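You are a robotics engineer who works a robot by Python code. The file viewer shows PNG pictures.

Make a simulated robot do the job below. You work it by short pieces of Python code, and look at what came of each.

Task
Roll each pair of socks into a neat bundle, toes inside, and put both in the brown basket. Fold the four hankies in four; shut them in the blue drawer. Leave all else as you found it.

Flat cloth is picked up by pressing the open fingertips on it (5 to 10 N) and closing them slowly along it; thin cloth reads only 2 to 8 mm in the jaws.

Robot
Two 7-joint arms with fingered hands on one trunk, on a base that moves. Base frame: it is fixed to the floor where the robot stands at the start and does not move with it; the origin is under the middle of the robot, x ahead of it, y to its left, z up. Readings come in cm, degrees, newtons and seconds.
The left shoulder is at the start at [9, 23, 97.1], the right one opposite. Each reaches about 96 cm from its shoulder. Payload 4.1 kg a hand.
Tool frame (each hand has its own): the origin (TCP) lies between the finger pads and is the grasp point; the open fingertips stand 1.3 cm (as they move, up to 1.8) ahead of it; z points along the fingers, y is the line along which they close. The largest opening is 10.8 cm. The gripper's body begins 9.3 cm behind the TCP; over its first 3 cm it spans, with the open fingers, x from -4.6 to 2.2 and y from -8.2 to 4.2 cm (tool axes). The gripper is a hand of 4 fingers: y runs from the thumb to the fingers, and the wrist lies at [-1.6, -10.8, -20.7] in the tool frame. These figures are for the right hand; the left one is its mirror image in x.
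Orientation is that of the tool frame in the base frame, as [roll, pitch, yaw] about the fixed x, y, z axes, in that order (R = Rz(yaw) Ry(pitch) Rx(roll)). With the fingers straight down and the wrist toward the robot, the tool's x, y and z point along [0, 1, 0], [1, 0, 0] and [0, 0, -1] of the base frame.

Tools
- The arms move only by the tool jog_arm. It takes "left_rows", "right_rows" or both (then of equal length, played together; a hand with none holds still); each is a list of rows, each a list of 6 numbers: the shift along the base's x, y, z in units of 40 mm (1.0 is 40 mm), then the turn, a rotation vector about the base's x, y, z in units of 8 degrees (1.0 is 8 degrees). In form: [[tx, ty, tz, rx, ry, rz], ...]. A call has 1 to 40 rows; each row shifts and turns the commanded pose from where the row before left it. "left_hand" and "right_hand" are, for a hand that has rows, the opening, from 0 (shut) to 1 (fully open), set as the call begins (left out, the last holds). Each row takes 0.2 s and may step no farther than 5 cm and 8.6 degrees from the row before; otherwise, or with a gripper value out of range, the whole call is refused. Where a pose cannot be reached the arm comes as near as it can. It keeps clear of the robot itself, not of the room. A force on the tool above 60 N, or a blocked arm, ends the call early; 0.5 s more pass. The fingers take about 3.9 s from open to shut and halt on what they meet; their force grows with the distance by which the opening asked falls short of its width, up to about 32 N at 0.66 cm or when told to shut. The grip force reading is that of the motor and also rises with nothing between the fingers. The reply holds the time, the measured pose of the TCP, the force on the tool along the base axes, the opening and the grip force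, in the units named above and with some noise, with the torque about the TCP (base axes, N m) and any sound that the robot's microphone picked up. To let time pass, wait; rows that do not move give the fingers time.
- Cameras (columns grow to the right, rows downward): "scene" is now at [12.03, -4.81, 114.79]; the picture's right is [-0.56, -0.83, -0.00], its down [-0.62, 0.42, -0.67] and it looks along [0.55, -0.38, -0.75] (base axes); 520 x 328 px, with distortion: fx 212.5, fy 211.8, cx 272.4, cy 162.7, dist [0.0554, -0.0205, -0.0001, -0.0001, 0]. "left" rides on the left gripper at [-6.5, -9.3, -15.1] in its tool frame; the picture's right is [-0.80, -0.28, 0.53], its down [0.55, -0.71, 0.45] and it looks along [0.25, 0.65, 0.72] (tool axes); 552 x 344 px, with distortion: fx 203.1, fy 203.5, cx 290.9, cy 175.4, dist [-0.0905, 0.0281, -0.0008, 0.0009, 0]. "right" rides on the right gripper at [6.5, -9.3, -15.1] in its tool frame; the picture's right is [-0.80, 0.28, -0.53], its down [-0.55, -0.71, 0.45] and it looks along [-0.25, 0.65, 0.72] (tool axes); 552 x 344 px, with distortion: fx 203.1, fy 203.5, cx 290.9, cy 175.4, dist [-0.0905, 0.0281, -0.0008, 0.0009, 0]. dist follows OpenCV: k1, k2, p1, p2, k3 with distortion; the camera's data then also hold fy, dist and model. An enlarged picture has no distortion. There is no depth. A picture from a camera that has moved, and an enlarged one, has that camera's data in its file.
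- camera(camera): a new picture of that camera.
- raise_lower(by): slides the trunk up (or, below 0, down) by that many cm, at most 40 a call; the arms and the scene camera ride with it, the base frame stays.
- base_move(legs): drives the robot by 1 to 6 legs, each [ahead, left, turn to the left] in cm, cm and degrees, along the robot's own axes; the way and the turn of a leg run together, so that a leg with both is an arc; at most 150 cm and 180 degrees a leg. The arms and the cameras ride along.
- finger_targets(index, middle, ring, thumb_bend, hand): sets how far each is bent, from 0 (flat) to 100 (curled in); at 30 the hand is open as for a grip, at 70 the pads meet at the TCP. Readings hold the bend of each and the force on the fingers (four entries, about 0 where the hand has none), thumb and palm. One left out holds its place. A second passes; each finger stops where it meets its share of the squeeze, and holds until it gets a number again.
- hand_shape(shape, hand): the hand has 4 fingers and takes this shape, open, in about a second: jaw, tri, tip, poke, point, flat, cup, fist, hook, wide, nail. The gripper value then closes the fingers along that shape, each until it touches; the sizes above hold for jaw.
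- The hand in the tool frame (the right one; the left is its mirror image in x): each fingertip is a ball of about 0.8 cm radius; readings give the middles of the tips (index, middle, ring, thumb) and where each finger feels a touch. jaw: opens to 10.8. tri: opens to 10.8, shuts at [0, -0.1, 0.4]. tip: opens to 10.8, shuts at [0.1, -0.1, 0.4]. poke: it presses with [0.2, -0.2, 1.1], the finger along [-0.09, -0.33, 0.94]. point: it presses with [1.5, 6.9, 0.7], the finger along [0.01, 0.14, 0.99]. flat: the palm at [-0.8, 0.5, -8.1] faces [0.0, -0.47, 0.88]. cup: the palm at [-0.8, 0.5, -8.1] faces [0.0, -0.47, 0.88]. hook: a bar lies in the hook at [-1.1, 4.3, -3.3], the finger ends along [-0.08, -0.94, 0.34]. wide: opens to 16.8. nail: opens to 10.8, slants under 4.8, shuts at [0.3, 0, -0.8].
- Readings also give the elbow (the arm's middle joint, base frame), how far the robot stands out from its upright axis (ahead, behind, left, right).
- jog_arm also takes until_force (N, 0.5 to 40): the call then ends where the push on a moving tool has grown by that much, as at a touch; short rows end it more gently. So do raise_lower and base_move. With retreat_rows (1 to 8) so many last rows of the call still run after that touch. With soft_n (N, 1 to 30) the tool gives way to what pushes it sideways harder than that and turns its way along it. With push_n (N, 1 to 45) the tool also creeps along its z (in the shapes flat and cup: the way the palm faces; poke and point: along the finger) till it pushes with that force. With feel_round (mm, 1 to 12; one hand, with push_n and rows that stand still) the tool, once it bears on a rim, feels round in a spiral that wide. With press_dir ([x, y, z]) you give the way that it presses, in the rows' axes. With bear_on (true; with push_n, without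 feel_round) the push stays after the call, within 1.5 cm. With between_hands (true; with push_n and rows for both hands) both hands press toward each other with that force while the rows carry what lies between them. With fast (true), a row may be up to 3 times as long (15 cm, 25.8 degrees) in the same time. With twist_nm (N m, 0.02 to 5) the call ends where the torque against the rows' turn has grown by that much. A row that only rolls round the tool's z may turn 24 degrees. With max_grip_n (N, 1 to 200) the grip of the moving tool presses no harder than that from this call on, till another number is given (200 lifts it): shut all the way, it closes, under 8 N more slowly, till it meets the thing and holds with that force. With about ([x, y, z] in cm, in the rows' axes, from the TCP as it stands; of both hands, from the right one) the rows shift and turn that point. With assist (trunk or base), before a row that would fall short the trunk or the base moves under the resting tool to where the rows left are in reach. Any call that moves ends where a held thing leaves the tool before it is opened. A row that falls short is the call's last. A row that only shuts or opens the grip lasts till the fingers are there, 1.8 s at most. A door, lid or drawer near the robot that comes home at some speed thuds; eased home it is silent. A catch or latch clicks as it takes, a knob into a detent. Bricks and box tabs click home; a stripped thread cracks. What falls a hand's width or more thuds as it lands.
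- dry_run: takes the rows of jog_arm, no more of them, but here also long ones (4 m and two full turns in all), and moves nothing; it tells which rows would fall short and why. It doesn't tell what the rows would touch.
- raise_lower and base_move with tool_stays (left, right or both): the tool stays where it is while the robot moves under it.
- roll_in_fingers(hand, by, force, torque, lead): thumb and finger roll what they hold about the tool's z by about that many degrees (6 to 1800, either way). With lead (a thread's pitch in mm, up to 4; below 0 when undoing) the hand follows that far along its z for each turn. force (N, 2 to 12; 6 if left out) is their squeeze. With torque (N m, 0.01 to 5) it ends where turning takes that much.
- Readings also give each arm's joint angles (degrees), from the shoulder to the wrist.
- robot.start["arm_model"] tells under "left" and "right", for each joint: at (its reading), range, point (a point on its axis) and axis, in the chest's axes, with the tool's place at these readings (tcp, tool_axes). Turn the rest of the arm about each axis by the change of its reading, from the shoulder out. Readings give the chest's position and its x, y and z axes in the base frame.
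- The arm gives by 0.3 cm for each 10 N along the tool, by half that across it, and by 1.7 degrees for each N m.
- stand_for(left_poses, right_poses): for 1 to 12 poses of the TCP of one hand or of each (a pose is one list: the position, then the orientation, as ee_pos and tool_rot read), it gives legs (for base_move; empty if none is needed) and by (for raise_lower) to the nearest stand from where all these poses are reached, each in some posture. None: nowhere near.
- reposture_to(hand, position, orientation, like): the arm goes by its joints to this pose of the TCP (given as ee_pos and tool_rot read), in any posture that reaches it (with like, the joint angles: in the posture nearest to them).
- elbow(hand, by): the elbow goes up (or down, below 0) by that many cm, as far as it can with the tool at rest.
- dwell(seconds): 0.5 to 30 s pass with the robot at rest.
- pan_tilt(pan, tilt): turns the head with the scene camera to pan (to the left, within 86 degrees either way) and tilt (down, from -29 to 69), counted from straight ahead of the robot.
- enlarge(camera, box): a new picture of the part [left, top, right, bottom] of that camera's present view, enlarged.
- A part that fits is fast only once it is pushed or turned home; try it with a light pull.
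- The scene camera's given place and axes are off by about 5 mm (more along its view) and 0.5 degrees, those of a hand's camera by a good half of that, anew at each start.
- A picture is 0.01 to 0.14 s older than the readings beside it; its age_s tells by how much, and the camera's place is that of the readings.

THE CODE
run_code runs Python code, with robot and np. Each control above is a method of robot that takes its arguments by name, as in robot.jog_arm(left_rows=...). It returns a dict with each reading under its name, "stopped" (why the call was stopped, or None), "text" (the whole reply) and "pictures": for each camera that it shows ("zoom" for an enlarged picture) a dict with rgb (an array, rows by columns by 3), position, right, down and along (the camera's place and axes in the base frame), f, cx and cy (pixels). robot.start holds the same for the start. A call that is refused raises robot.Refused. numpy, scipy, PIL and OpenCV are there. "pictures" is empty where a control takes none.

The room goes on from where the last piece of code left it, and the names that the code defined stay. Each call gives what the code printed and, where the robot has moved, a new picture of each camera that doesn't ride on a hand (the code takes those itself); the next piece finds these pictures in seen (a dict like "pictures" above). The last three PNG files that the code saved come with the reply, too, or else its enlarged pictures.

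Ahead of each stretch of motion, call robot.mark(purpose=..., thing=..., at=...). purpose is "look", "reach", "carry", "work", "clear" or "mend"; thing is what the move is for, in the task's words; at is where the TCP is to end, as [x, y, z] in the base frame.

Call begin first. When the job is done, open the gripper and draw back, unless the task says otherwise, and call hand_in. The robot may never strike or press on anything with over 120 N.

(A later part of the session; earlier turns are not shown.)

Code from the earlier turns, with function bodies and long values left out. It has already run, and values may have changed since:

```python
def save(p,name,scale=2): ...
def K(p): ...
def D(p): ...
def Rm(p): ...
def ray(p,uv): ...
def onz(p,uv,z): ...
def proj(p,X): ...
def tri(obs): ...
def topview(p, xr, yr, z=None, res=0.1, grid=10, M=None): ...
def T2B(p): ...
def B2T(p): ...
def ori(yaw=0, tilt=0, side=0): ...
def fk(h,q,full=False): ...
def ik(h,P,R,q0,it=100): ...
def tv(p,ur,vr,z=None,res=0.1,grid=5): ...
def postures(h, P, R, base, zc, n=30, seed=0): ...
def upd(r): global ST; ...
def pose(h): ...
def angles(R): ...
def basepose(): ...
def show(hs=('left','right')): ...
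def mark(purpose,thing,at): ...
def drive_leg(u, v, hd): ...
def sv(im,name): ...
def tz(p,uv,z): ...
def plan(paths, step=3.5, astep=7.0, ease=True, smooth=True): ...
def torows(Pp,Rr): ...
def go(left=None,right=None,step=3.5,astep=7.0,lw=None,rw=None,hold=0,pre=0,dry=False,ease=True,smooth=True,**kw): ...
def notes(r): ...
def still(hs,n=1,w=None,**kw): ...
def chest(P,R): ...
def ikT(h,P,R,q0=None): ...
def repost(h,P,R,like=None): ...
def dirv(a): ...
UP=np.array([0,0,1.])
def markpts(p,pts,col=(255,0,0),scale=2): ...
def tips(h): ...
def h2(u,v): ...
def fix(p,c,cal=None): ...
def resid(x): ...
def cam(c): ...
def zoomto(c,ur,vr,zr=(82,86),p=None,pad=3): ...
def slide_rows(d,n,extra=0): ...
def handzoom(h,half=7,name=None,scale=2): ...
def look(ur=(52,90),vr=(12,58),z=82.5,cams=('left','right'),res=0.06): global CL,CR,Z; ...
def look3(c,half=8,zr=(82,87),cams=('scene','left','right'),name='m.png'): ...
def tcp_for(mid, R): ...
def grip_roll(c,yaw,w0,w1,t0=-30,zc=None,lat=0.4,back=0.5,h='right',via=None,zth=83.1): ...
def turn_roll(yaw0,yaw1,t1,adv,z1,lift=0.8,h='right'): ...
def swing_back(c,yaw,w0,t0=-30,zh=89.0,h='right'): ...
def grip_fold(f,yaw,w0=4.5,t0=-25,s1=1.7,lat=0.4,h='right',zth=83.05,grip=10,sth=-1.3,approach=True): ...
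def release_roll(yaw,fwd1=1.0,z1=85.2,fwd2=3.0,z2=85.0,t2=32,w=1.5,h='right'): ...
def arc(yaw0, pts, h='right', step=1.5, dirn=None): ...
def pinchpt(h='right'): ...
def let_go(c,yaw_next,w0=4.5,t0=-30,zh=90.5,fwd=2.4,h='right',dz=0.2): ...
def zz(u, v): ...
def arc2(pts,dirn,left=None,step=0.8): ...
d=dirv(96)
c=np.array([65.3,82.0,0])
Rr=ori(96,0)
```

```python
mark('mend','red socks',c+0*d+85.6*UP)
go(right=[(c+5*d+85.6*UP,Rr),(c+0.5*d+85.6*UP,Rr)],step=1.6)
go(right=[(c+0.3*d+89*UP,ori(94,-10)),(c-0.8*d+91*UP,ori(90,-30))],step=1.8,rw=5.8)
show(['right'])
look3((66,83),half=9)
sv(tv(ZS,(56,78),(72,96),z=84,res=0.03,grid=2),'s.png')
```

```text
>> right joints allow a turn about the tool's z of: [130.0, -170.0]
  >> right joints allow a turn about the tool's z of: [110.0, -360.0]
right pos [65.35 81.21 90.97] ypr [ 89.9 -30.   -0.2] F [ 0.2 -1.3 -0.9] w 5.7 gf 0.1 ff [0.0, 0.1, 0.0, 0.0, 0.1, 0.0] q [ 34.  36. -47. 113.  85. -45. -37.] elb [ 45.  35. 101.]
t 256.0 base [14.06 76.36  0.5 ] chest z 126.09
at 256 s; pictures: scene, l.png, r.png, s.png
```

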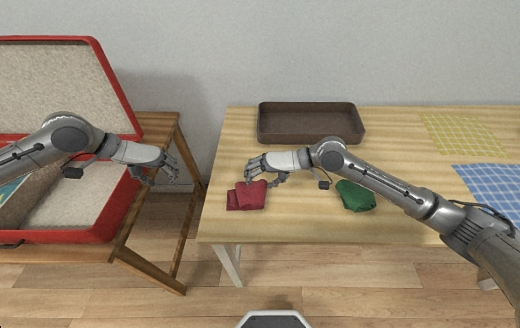

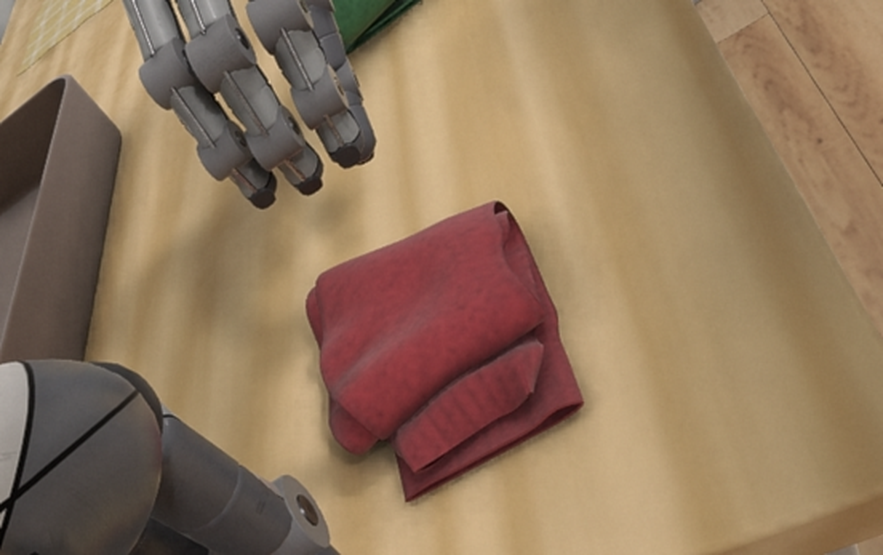

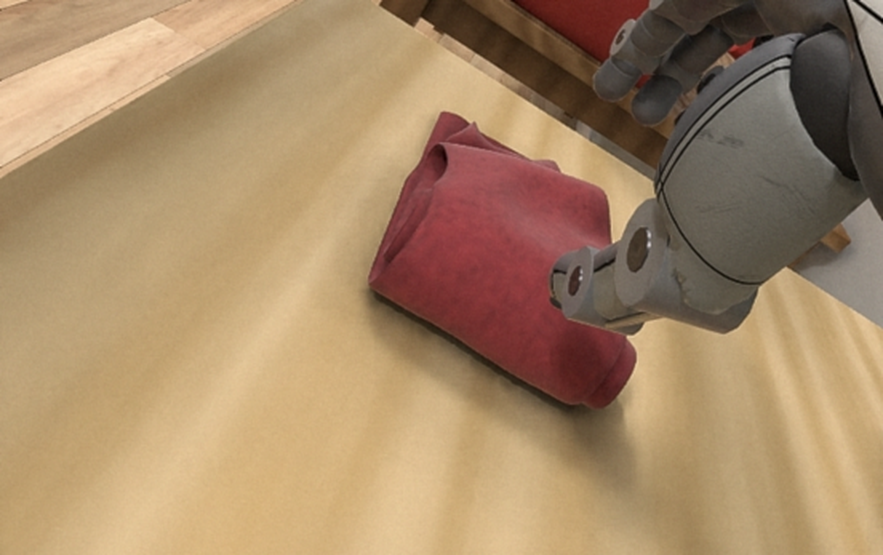

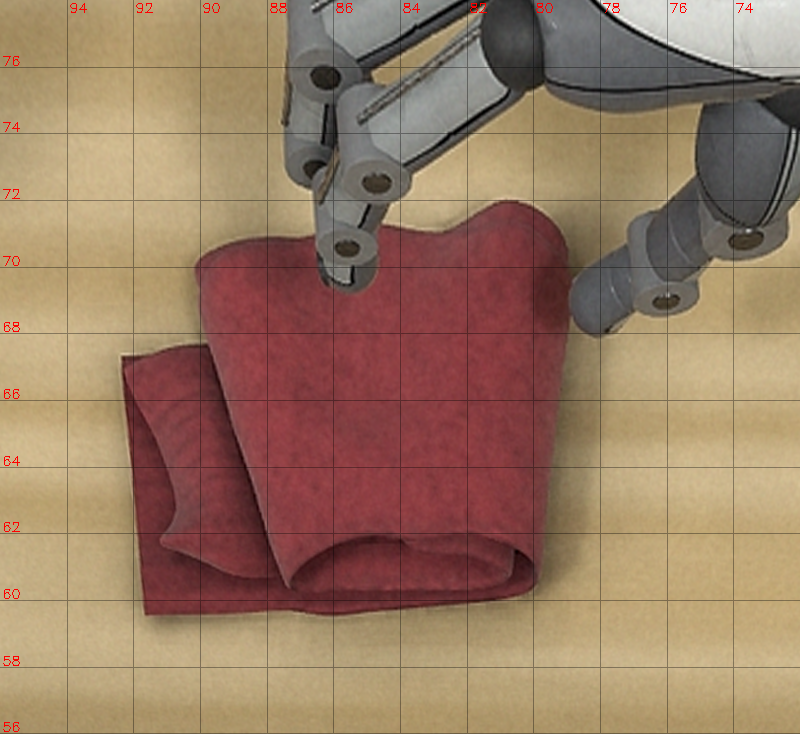

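```python
mark('work','red socks: roll',(65,89,86))
grip_fold((65.5,79.6),92,w0=6.4,t0=-30,s1=2.9,sth=-1.2,lat=0.2)
G0=pinchpt()
arc(92,[(1.0,86.3,-3,94),(3.2,88.0,24,97),(5.5,87.5,44,99),(6.8,86.0,46,100)],dirn=97)
look3((66,86),zr=(82,89),half=9)
```

```text
>> right joints allow a turn about the tool's z of: [100.0, -360.0]
right pos [65.21 82.4  84.2 ] ypr [ 92.1 -30.2  -0.2] F [ 0.8 -0.4  7.9] w 0.51 gf 10.0 ff [0.0, 0.1, 0.0, 0.0, 0.2, 0.0] q [ 32.  31. -49. 104.  90. -45. -50.] elb [44. 37. 99.]
t 260.8 base [14.06 76.36  0.5 ] chest z 126.1
[[1.0, 1.0, 0.51], [-1.05, 0.9, 0.51], [-2.71, 0.47, 0.14], [-0.01, -1.57, 0.43]]
  >> right joints allow a turn about the tool's z of: [100.0, -40.0]
right pos [64.33 89.63 85.84] ypr [100.2  45.9   0.6] F [ 2.1 -1.3  0.6] w 0.19 gf 10.1 ff [0.1, 0.1, 0.0, 0.1, 0.0, 0.0] q [ 71.   0. -80.  80.  67. -93.  -6.] elb [ 57.  64. 113.]
t 263.9 base [14.06 76.36  0.5 ] chest z 126.09
at 266 s; pictures: scene, s.png, l.png, r.png
```

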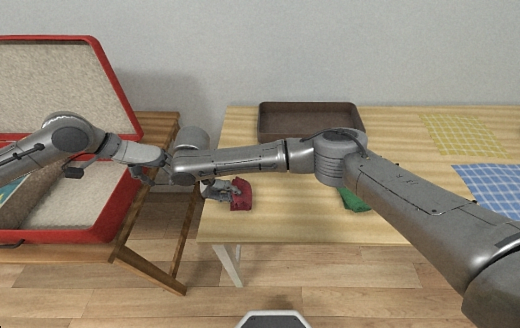

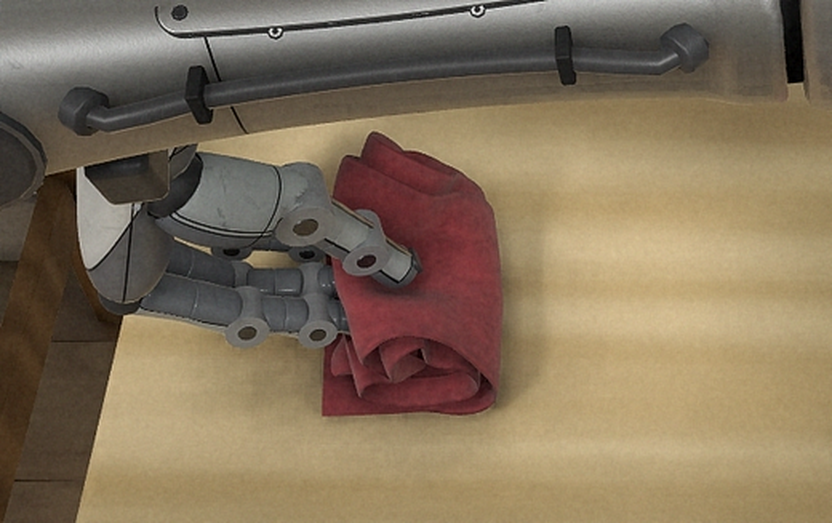

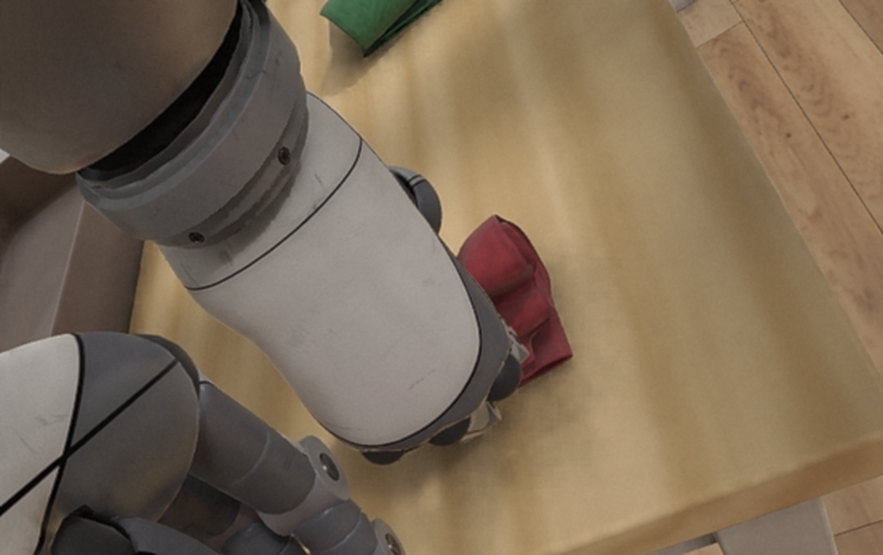

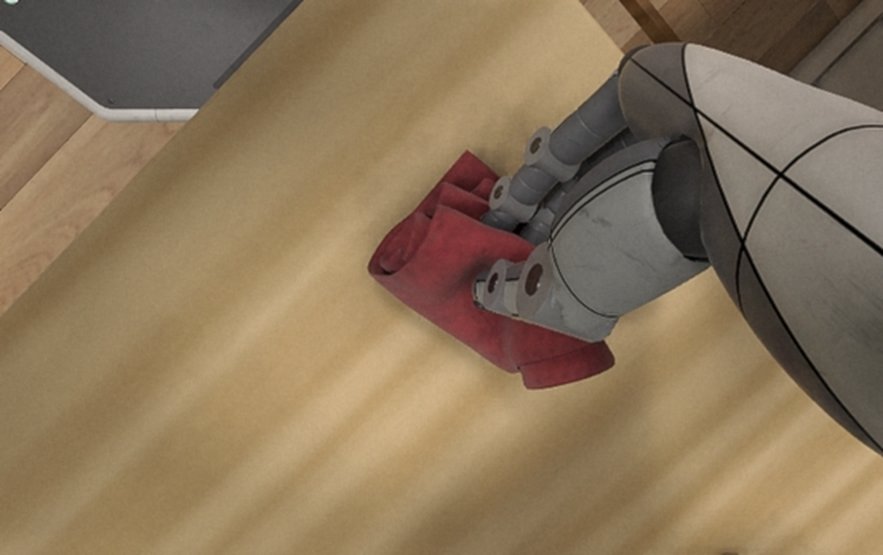

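```python
P,R_=pose('right'); Pz=P.copy(); Pz[2]=0; d=dirv(100)
mark('clear','red socks',(65,86,92))
go(right=[(Pz+2.2*d+(P[2]+0.4)*UP,ori(100,42))],left=[((63,113,93.5),ori(-74))],rw=1.5,step=0.7,pre=2)
go(right=[(Pz+2.8*d+89.5*UP,ori(100,34)),((65,89,92),ori(94,5)),((65.3,86,92),ori(88,-15))],rw=6.4,step=2.5,astep=8)
show()
look3((66,88),half=9)
sv(tv(ZS,(56,78),(77,101),z=84,res=0.03,grid=2),'s.png')
```

```text
>> left joints allow a turn about the tool's z of: [140.0, -100.0]
  >> right joints allow a turn about the tool's z of: [100.0, -40.0]
  >> right joints allow a turn about the tool's z of: [100.0, -190.0]
left pos [ 62.98 113.03  93.5 ] ypr [-74.2  -0.1   0. ] F [ 0.8 -0.7 -1.1] w 3.4 gf 0.1 ff [0.0, 0.0, 0.0, 0.0, 0.1, 0.1] q [ 17.  78. -24. 120. 100. -60. -43.] elb [ 30. 137. 118.]
right pos [65.35 85.97 91.98] ypr [ 88.  -15.3  -0.3] F [ 1.2  0.  -0.6] w 6.37 gf 0.1 ff [0.0, 0.1, 0.0, 0.0, 0.0, 0.0] q [ 42.  28. -53. 114.  64. -56. -14.] elb [ 50.  41. 102.]
t 270.7 base [14.06 76.36  0.5 ] chest z 126.09
at 271 s; pictures: scene, l.png, r.png, s.png
```

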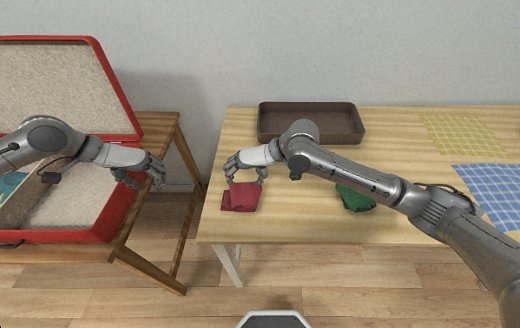

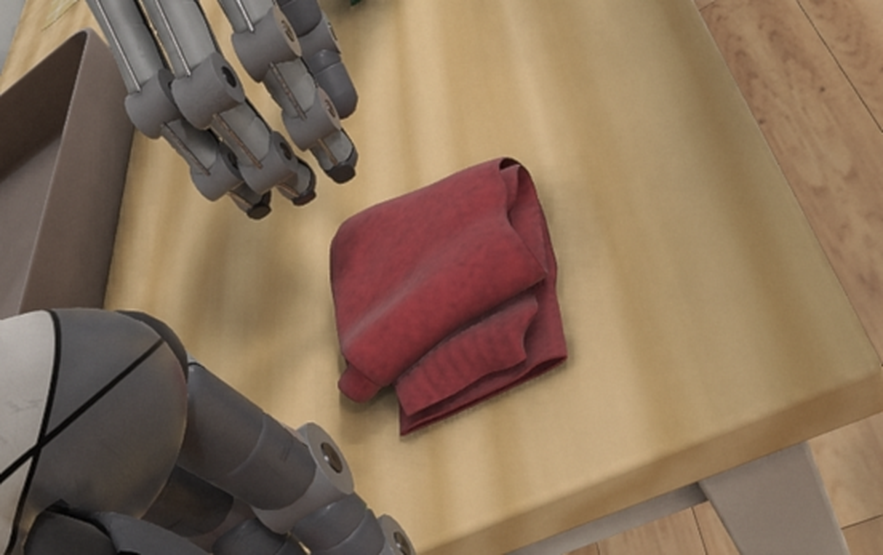

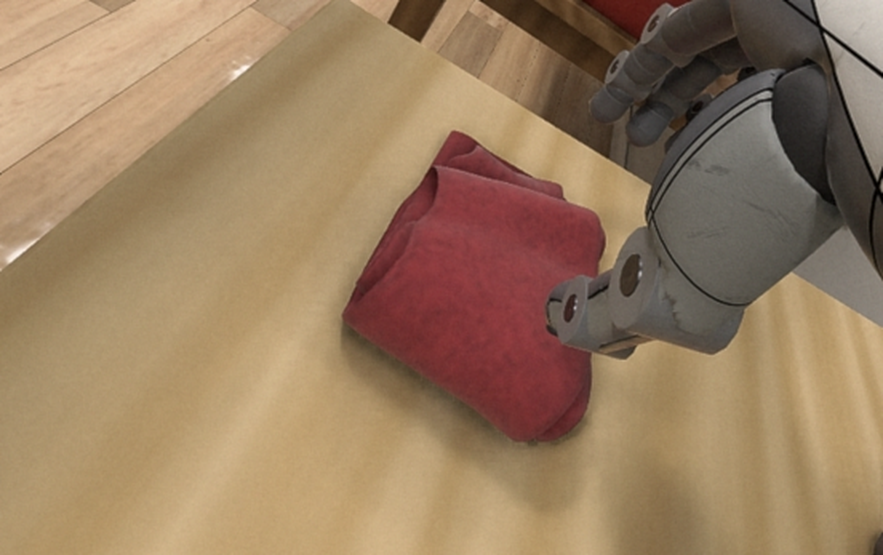

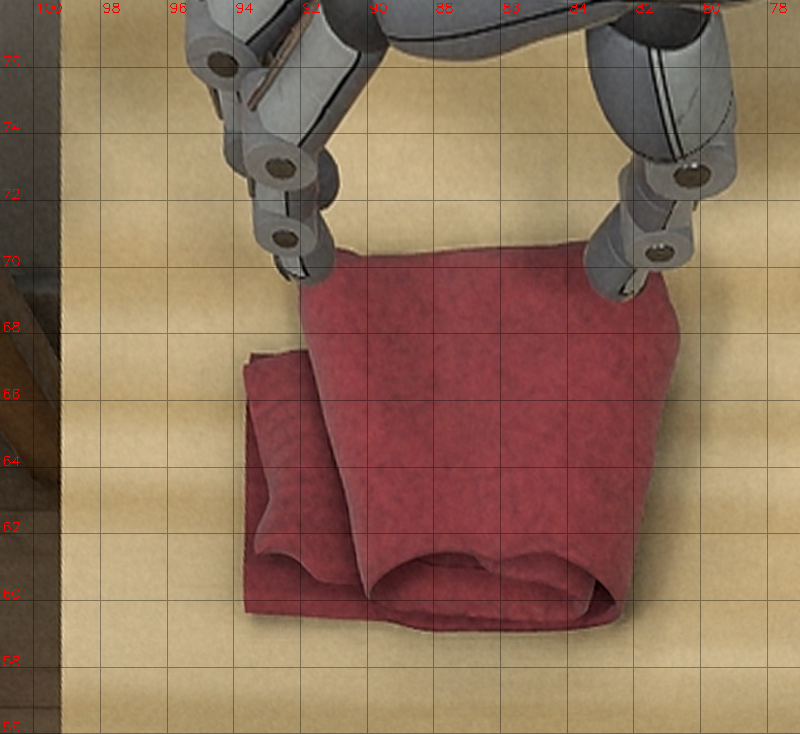

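```python
mark('reach','red sock roll',(65,84,84.2))
go(left=[((55,103,102),ori(-50))],right=[((65.0,83.3,89.5),ori(88,-25))],rw=5.4,step=3.0)
grip_fold((65.0,81.7),88,w0=5.4,t0=-25,s1=2.2,sth=-1.2,lat=0.2,approach=False)
mark('carry','red sock roll',(103,68,85))
P,_=pose('right')
go(right=[(P+[0,0.5,6],ori(88,-25)),(P+[2,0,14],ori(78,-25)),((82,74,101),ori(35,-22)),((88,69,100.5),ori(5,-20))],step=2.5,astep=6)
show()
Z=zoomto('scene',(70,115),(50,90),(82,101)); save(Z,'s.png',2)
save(zoomto('left',(82,96),(62,76),(88,103)),'l.png',2)
```

```text
>> left hand out of reach, approached as far as the arm can: row 6 (row 6: joint 4 at its end (1 is at the shoulder); short by 2.5 cm and 4.0 degrees)
  >> left joints allow a turn about the tool's z of: [200.0, 0.0]
  >> right joints allow a turn about the tool's z of: [100.0, -290.0]
  >> right joints allow a turn about the tool's z of: [90.0, -290.0]
right pos [64.88 83.83 84.22] ypr [ 88.2 -25.5  -0.1] F [-0.7  1.4  8.4] w 0.57 gf 10.4 ff [0.0, 0.1, 0.0, 0.0, 0.0, 0.1] q [ 32.  30. -52. 107.  75. -43. -35.] elb [44. 38. 99.]
t 276.7 base [14.06 76.36  0.5 ] chest z 126.25
[[0.88, 0.99, 0.59], [-1.03, 1.16, 0.48], [-2.81, 0.5, 0.12], [0.01, -1.4, 0.32]]
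  >> right joints allow a turn about the tool's z of: [100.0, -230.0]
left pos [ 56.98 105.47  99.93] ypr [-55.8  -0.1  -0.2] F [-0.8 -0.4 -1.8] w 3.38 gf 0.0 ff [0.0, 0.0, 0.0, 0.0, 0.0, 0.1] q [  5.  68.  -6. 144.  76. -70.  -1.] elb [ 26. 136. 112.]
right pos [ 88.    69.   100.16] ypr [  5.  -19.8  -0.3] F [ 0.2 -0.9 -0.5] w 0.38 gf 10.2 ff [0.1, 0.0, 0.0, 0.0, 0.0, 0.1] q [ 38.  16. -33. 100.  -1. -77.  43.] elb [48. 47. 99.]
t 281.4 base [14.06 76.36  0.5 ] chest z 126.25
at 283 s; pictures: scene, s.png, l.png
```

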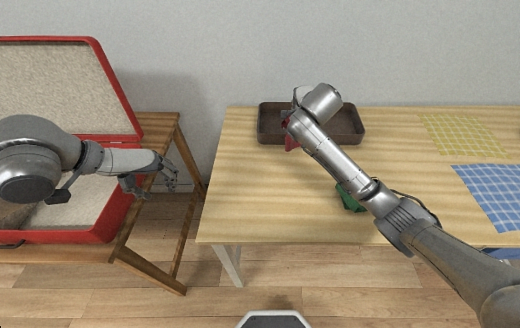

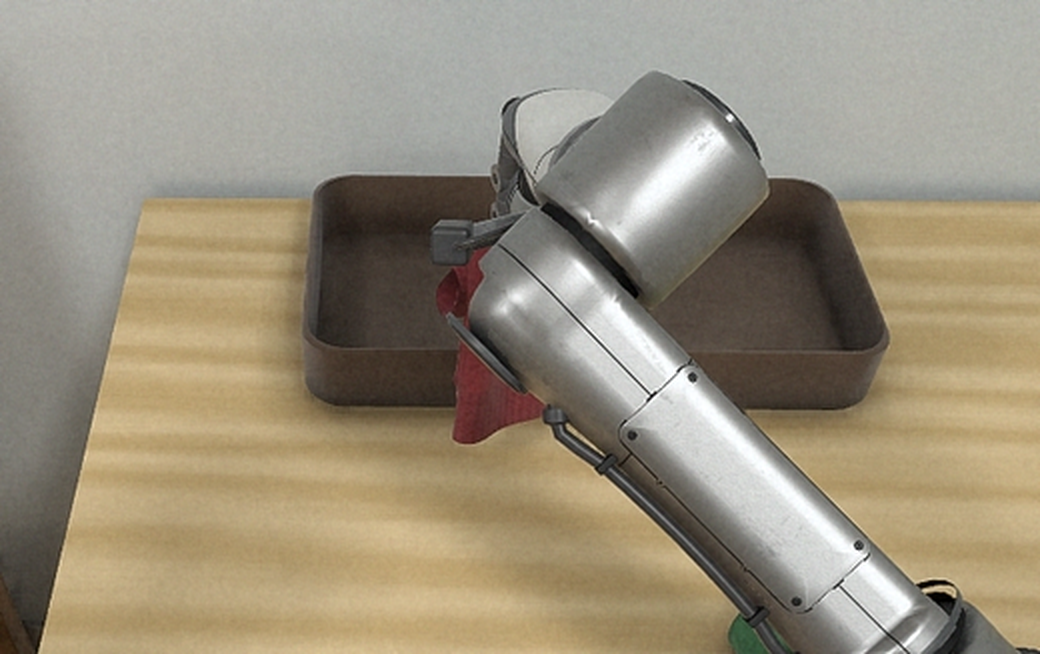

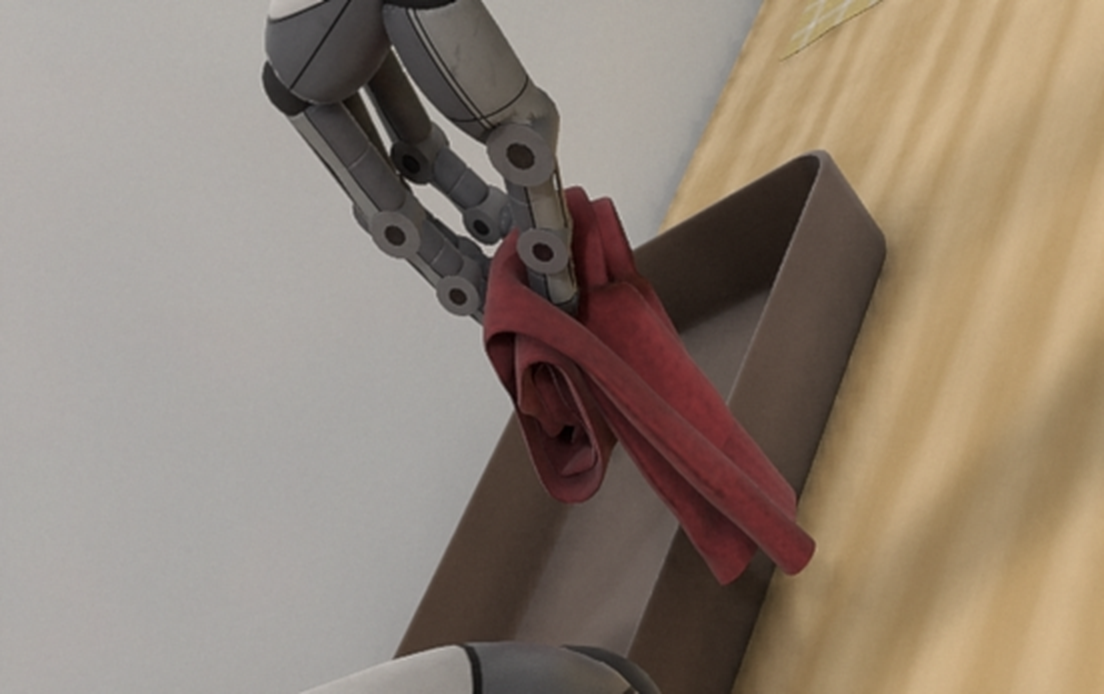

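```python
ZLp=zoomto('left',(82,96),(62,76),(88,103))
X,e=tri([(Z,h2(465,442)),(ZLp,h2(795,572))]); print('flap tip',B2T(X),e)
go(right=[((88,69,103),ori(2,-22))],step=2)
upd(robot.base_move(legs=[drive_leg(21,76.4,0.5)]))
r=go(right=[((106,69,102),ori(0,-24)),((108,69,97),ori(0,-24))],dry=True)
if 'every row' in r['text']:
    go(right=[((106,69,102),ori(0,-24)),((108,69,97),ori(0,-24))],step=2)
show()
Z=zoomto('scene',(88,118),(50,85),(82,100)); save(Z,'s.png',2)
ZLp=zoomto('left',(92,114),(60,78),(83,100));save(ZLp,'l.png',2)
save(cam('right'),'r.png',2)
```

```text
flap tip [83.88 71.9  86.2 ] [0.16, 0.16]
  >> right joints allow a turn about the tool's z of: [100.0, -240.0]
6 rows; every row is in reach
right fingertips at the last pose, as now bent (base frame): [[123.3, 38.1, 96.7], [123.2, 36.2, 96.8], [121.9, 34.7, 97.1], [121.4, 37.7, 96.0]]
  >> right joints allow a turn about the tool's z of: [70.0, -90.0]
left pos [ 63.84 105.57  99.94] ypr [-55.8  -0.1  -0.2] F [ 0.6 -0.7 -1. ] w 3.38 gf 0.1 ff [0.1, 0.0, 0.0, 0.0, 0.0, 0.0] q [  5.  68.  -6. 144.  76. -70.  -1.] elb [ 33. 136. 112.]
right pos [107.96  68.91  97.03] ypr [ -0.2 -24.   -0.1] F [ 2.6  0.5 -1. ] w 0.0 gf 10.1 ff [0.1, 0.0, 0.0, 0.0, 0.1, 0.0] q [ 50.  14. -37.  67.  -4. -55.  53.] elb [ 61.  51. 104.]
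t 291.8 base [20.74 76.67  0.6 ] chest z 126.16
at 292 s; pictures: scene, s.png, l.png, r.png
```

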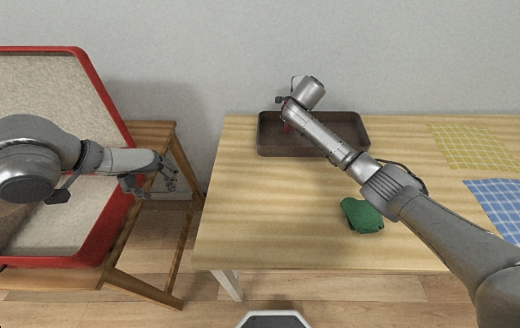

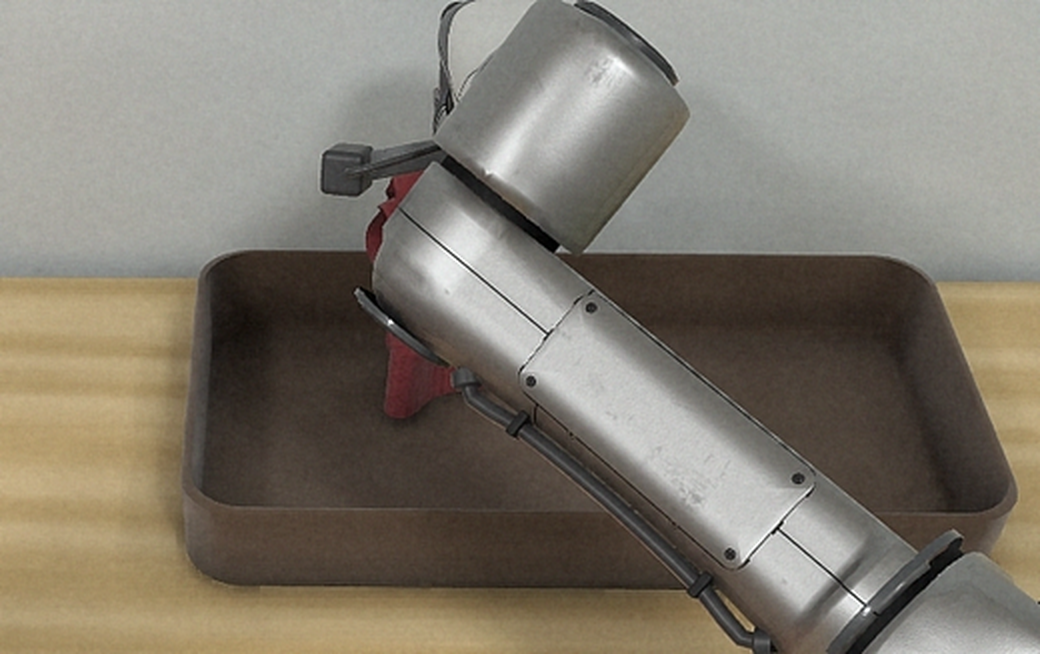

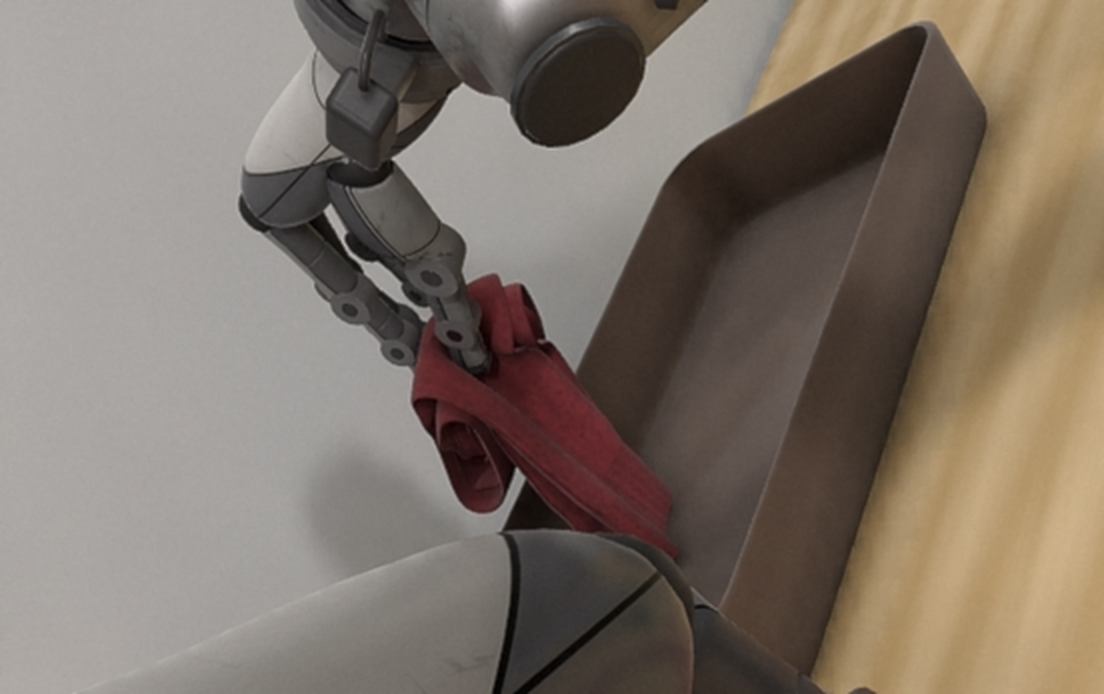

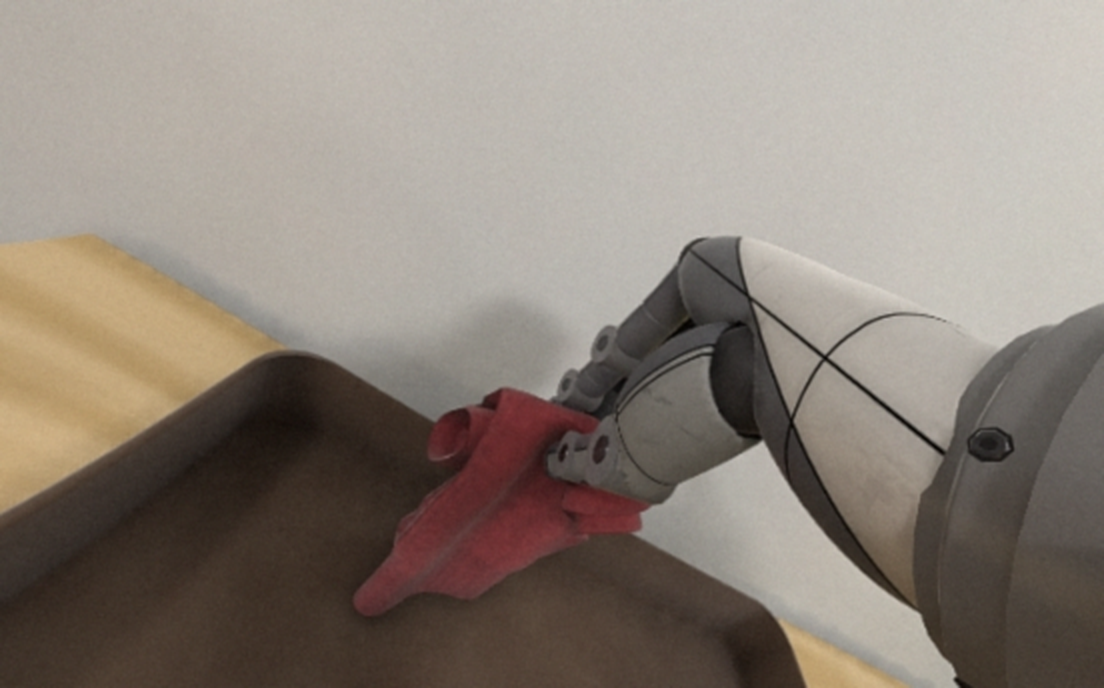

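```python
wp=[((108.5,69,99),ori(0,-35)),((110.5,69,98.5),ori(0,-52))]
r=go(right=wp,dry=True)
if 'every row' in r['text']:
    go(right=wp,step=1.5,astep=6)
show(['right'])
Z=zoomto('scene',(88,118),(50,85),(82,100)); save(Z,'s.png',2)
ZLp=zoomto('left',(92,114),(60,78),(83,100));save(ZLp,'l.png',2)
CR=cam('right'); save(CR,'r.png',2)
```

```text
6 rows; every row is in reach
right fingertips at the last pose, as now bent (base frame): [[125.9, 37.6, 98.6], [125.7, 35.7, 98.8], [124.3, 34.1, 98.6], [124.5, 36.9, 97.0]]
  >> right joints allow a turn about the tool's z of: [100.0, -150.0]
right pos [110.59  69.05  98.52] ypr [  0.7 -52.1  -0.3] F [ 2.7 -0.8  0.9] w 0.0 gf 9.2 ff [0.1, 0.0, 0.0, 0.1, 0.0, 0.0] q [ 44.  11. -32.  54. -62. -30.  95.] elb [ 58.  51. 101.]
t 293.7 base [20.74 76.67  0.6 ] chest z 126.16
at 294 s; pictures: scene, s.png, l.png, r.png
```

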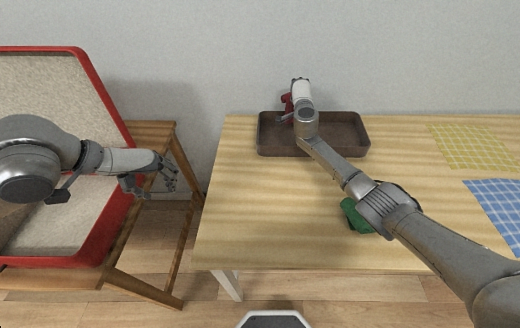

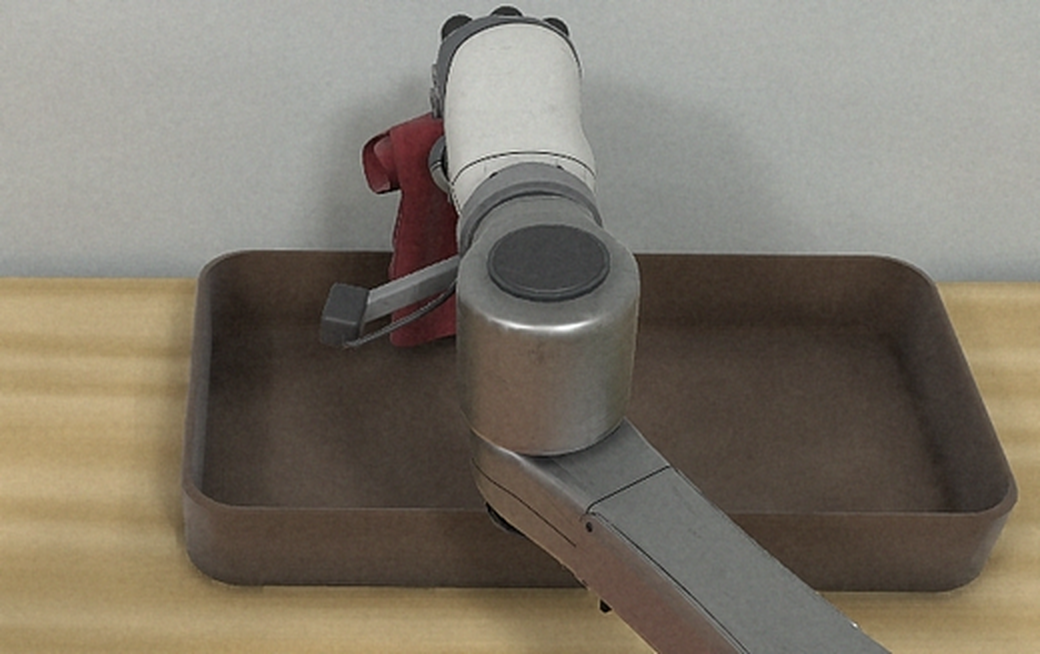

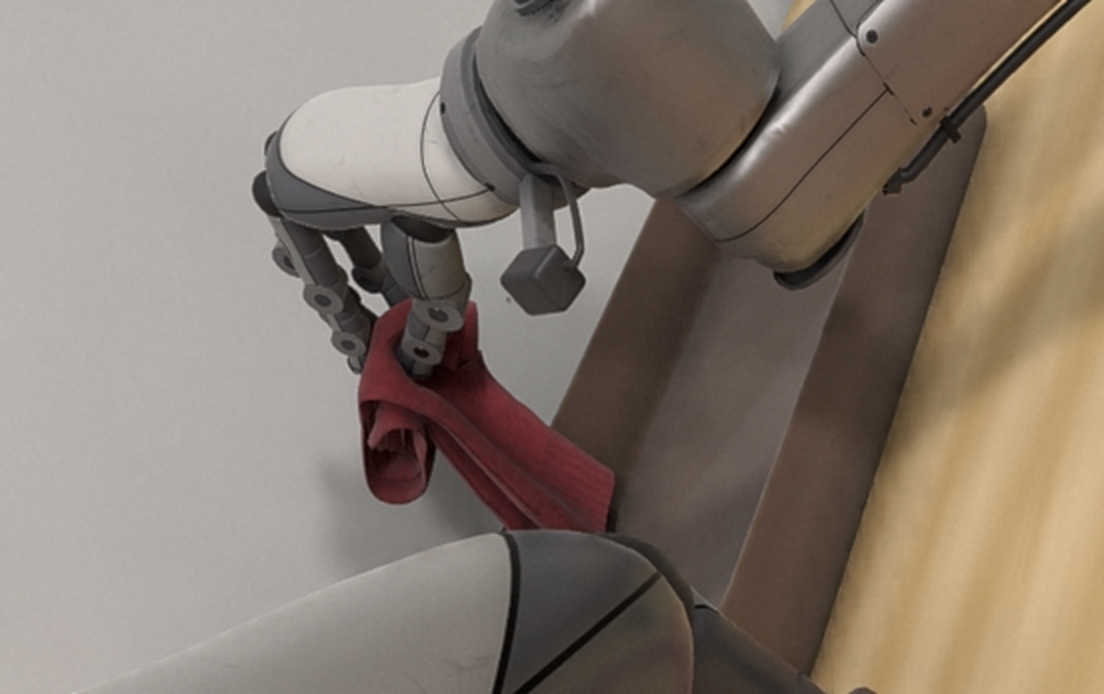

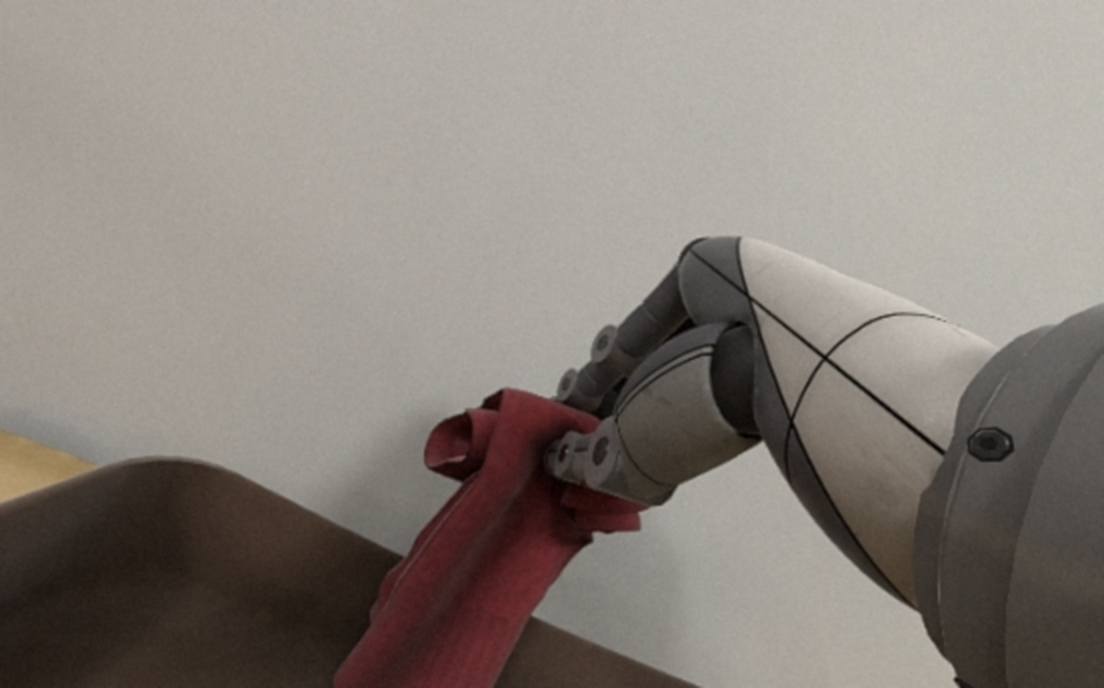

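```python
wp=[((109,69,96.0),ori(0,-47)),((106,69,92.5),ori(0,-37)),((103,69,88.8),ori(0,-25)),((101,69,86.0),ori(0,-16))]
go(right=wp,step=1.2,astep=5)
show(['right'])
Z=zoomto('scene',(88,118),(50,85),(82,92)); save(Z,'s.png',2)
ZLp=zoomto('left',(92,114),(60,78),(83,92));save(ZLp,'l.png',2)
CR=cam('right'); save(CR,'r.png',2)
```

```text
>> right joints allow a turn about the tool's z of: [80.0, -100.0]
right pos [100.9   68.92  86.05] ypr [ -0.4 -16.    0.2] F [3.5 0.  1.7] w 0.0 gf 10.3 ff [0.0, 0.0, 0.0, 0.1, 0.0, 0.0] q [ 40.  13. -40.  72.  -5. -58.  55.] elb [56. 50. 99.]
t 297.9 base [20.74 76.67  0.6 ] chest z 126.26
at 299 s; pictures: scene, s.png, l.png, r.png
```

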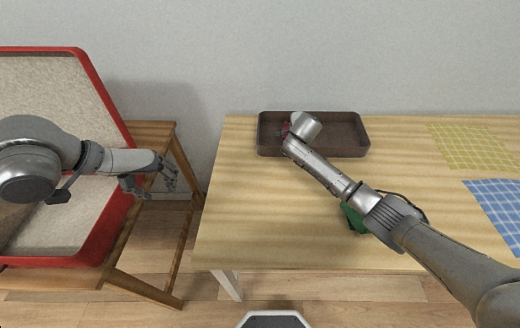

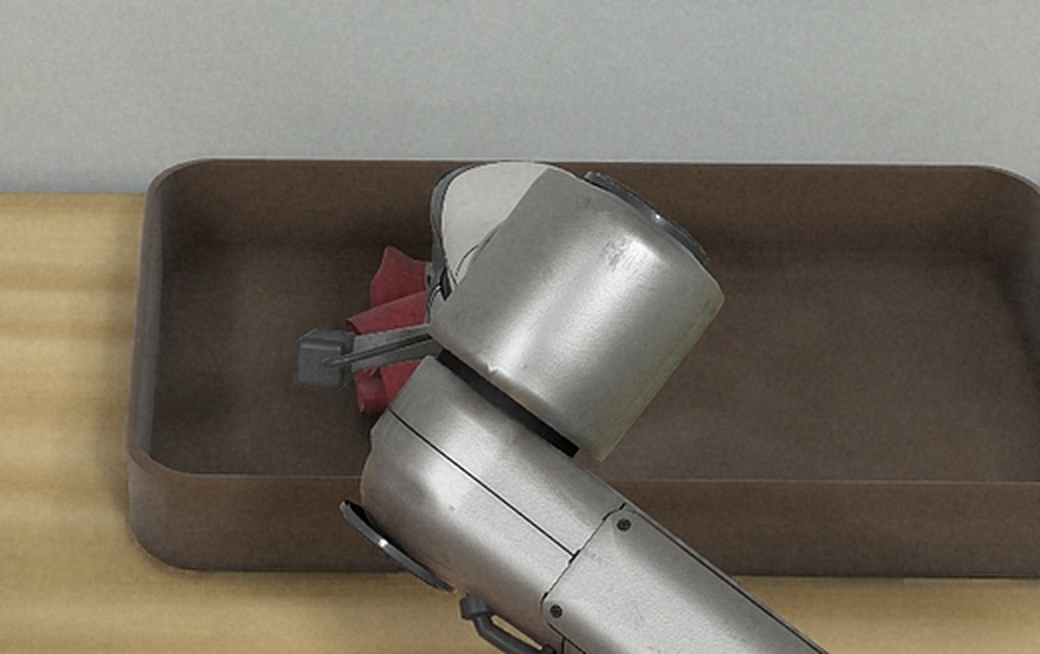

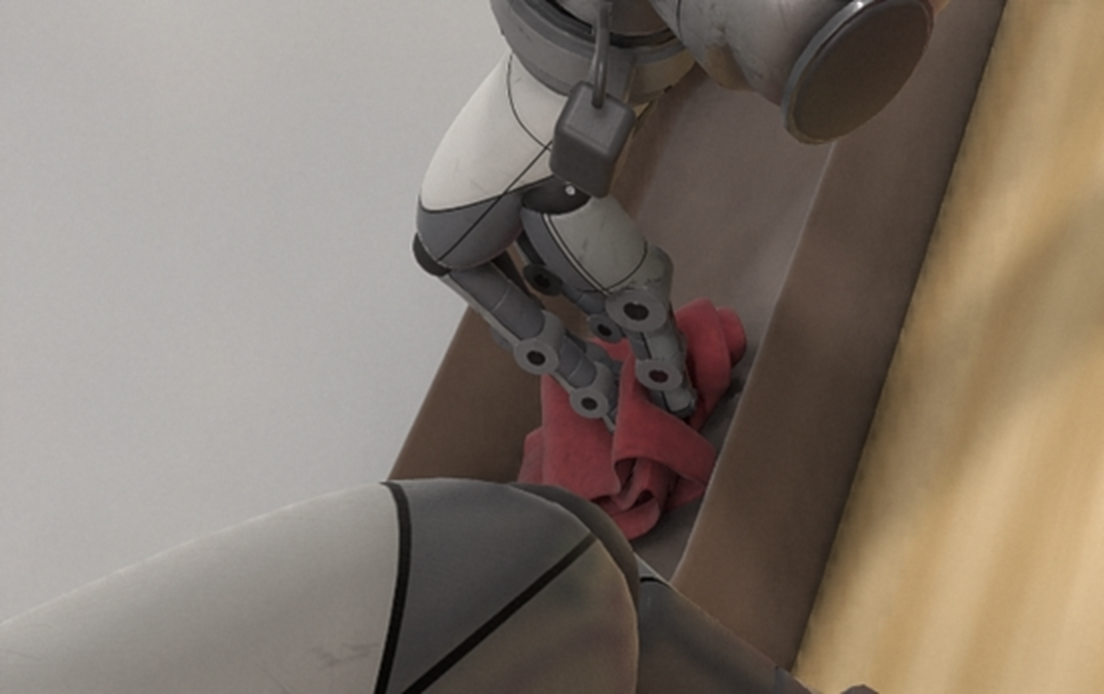

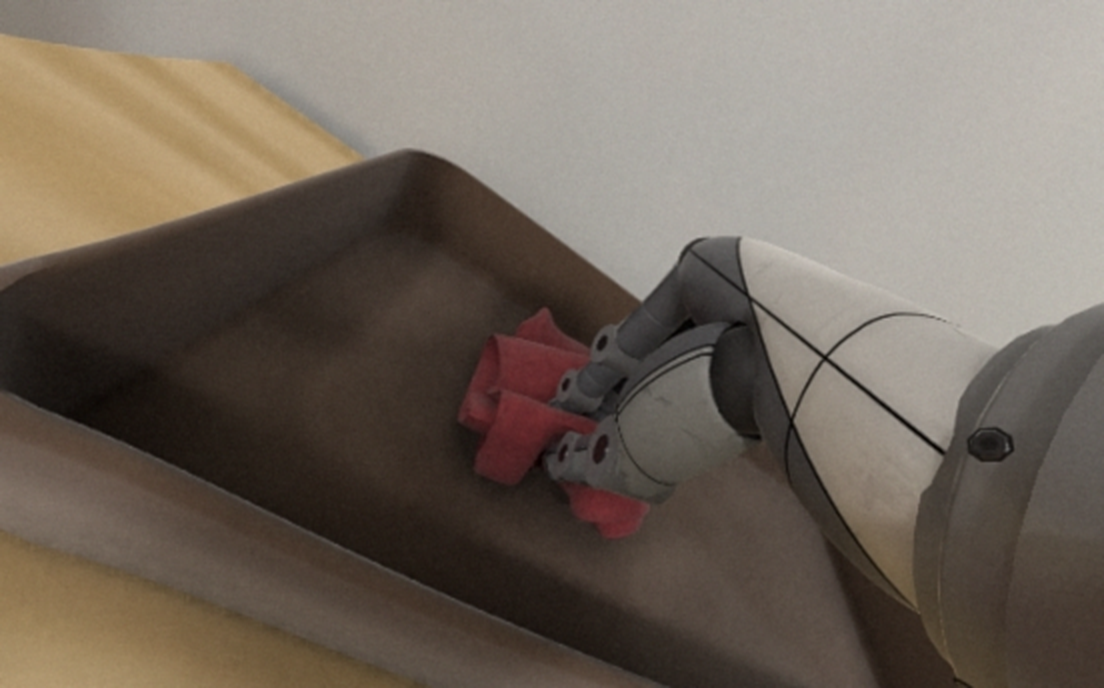

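```python
go(right=[((101.3,69,84.8),ori(0,-14))],step=0.7)
mark('clear','red sock roll',(100,66,96))
go(right=[((101.3,69,85.6),ori(0,-13))],rw=3.4,step=0.2,pre=2)
go(right=[((101,69,91),ori(0,-13)),((96,63,97),ori(15,-15)),((78,50,97),ori(60,-22))],step=3.0,rw=5.4)
show(['right'])
Z=zoomto('scene',(88,118),(50,85),(82,92)); save(Z,'s.png',2)
ZLp=zoomto('left',(92,114),(60,78),(83,92));save(ZLp,'l.png',2)
sv(tv(Z,(90,116),(56,84),z=84.3,res=0.035,grid=2),'t.png')
```

```text
>> right joints allow a turn about the tool's z of: [70.0, -90.0]
  >> right joints allow a turn about the tool's z of: [70.0, -90.0]
  >> right joints allow a turn about the tool's z of: [120.0, -180.0]
right pos [78.03 50.02 96.92] ypr [ 60.1 -22.   -0.3] F [2.7 1.2 0.2] w 5.29 gf 0.1 ff [0.1, 0.1, 0.0, 0.0, 0.0, 0.0] q [ 16.  66. -20. 119.  93. -43. -29.] elb [ 39.  19. 111.]
t 308.6 base [20.74 76.67  0.6 ] chest z 126.2
at 309 s; pictures: scene, s.png, l.png, t.png
```

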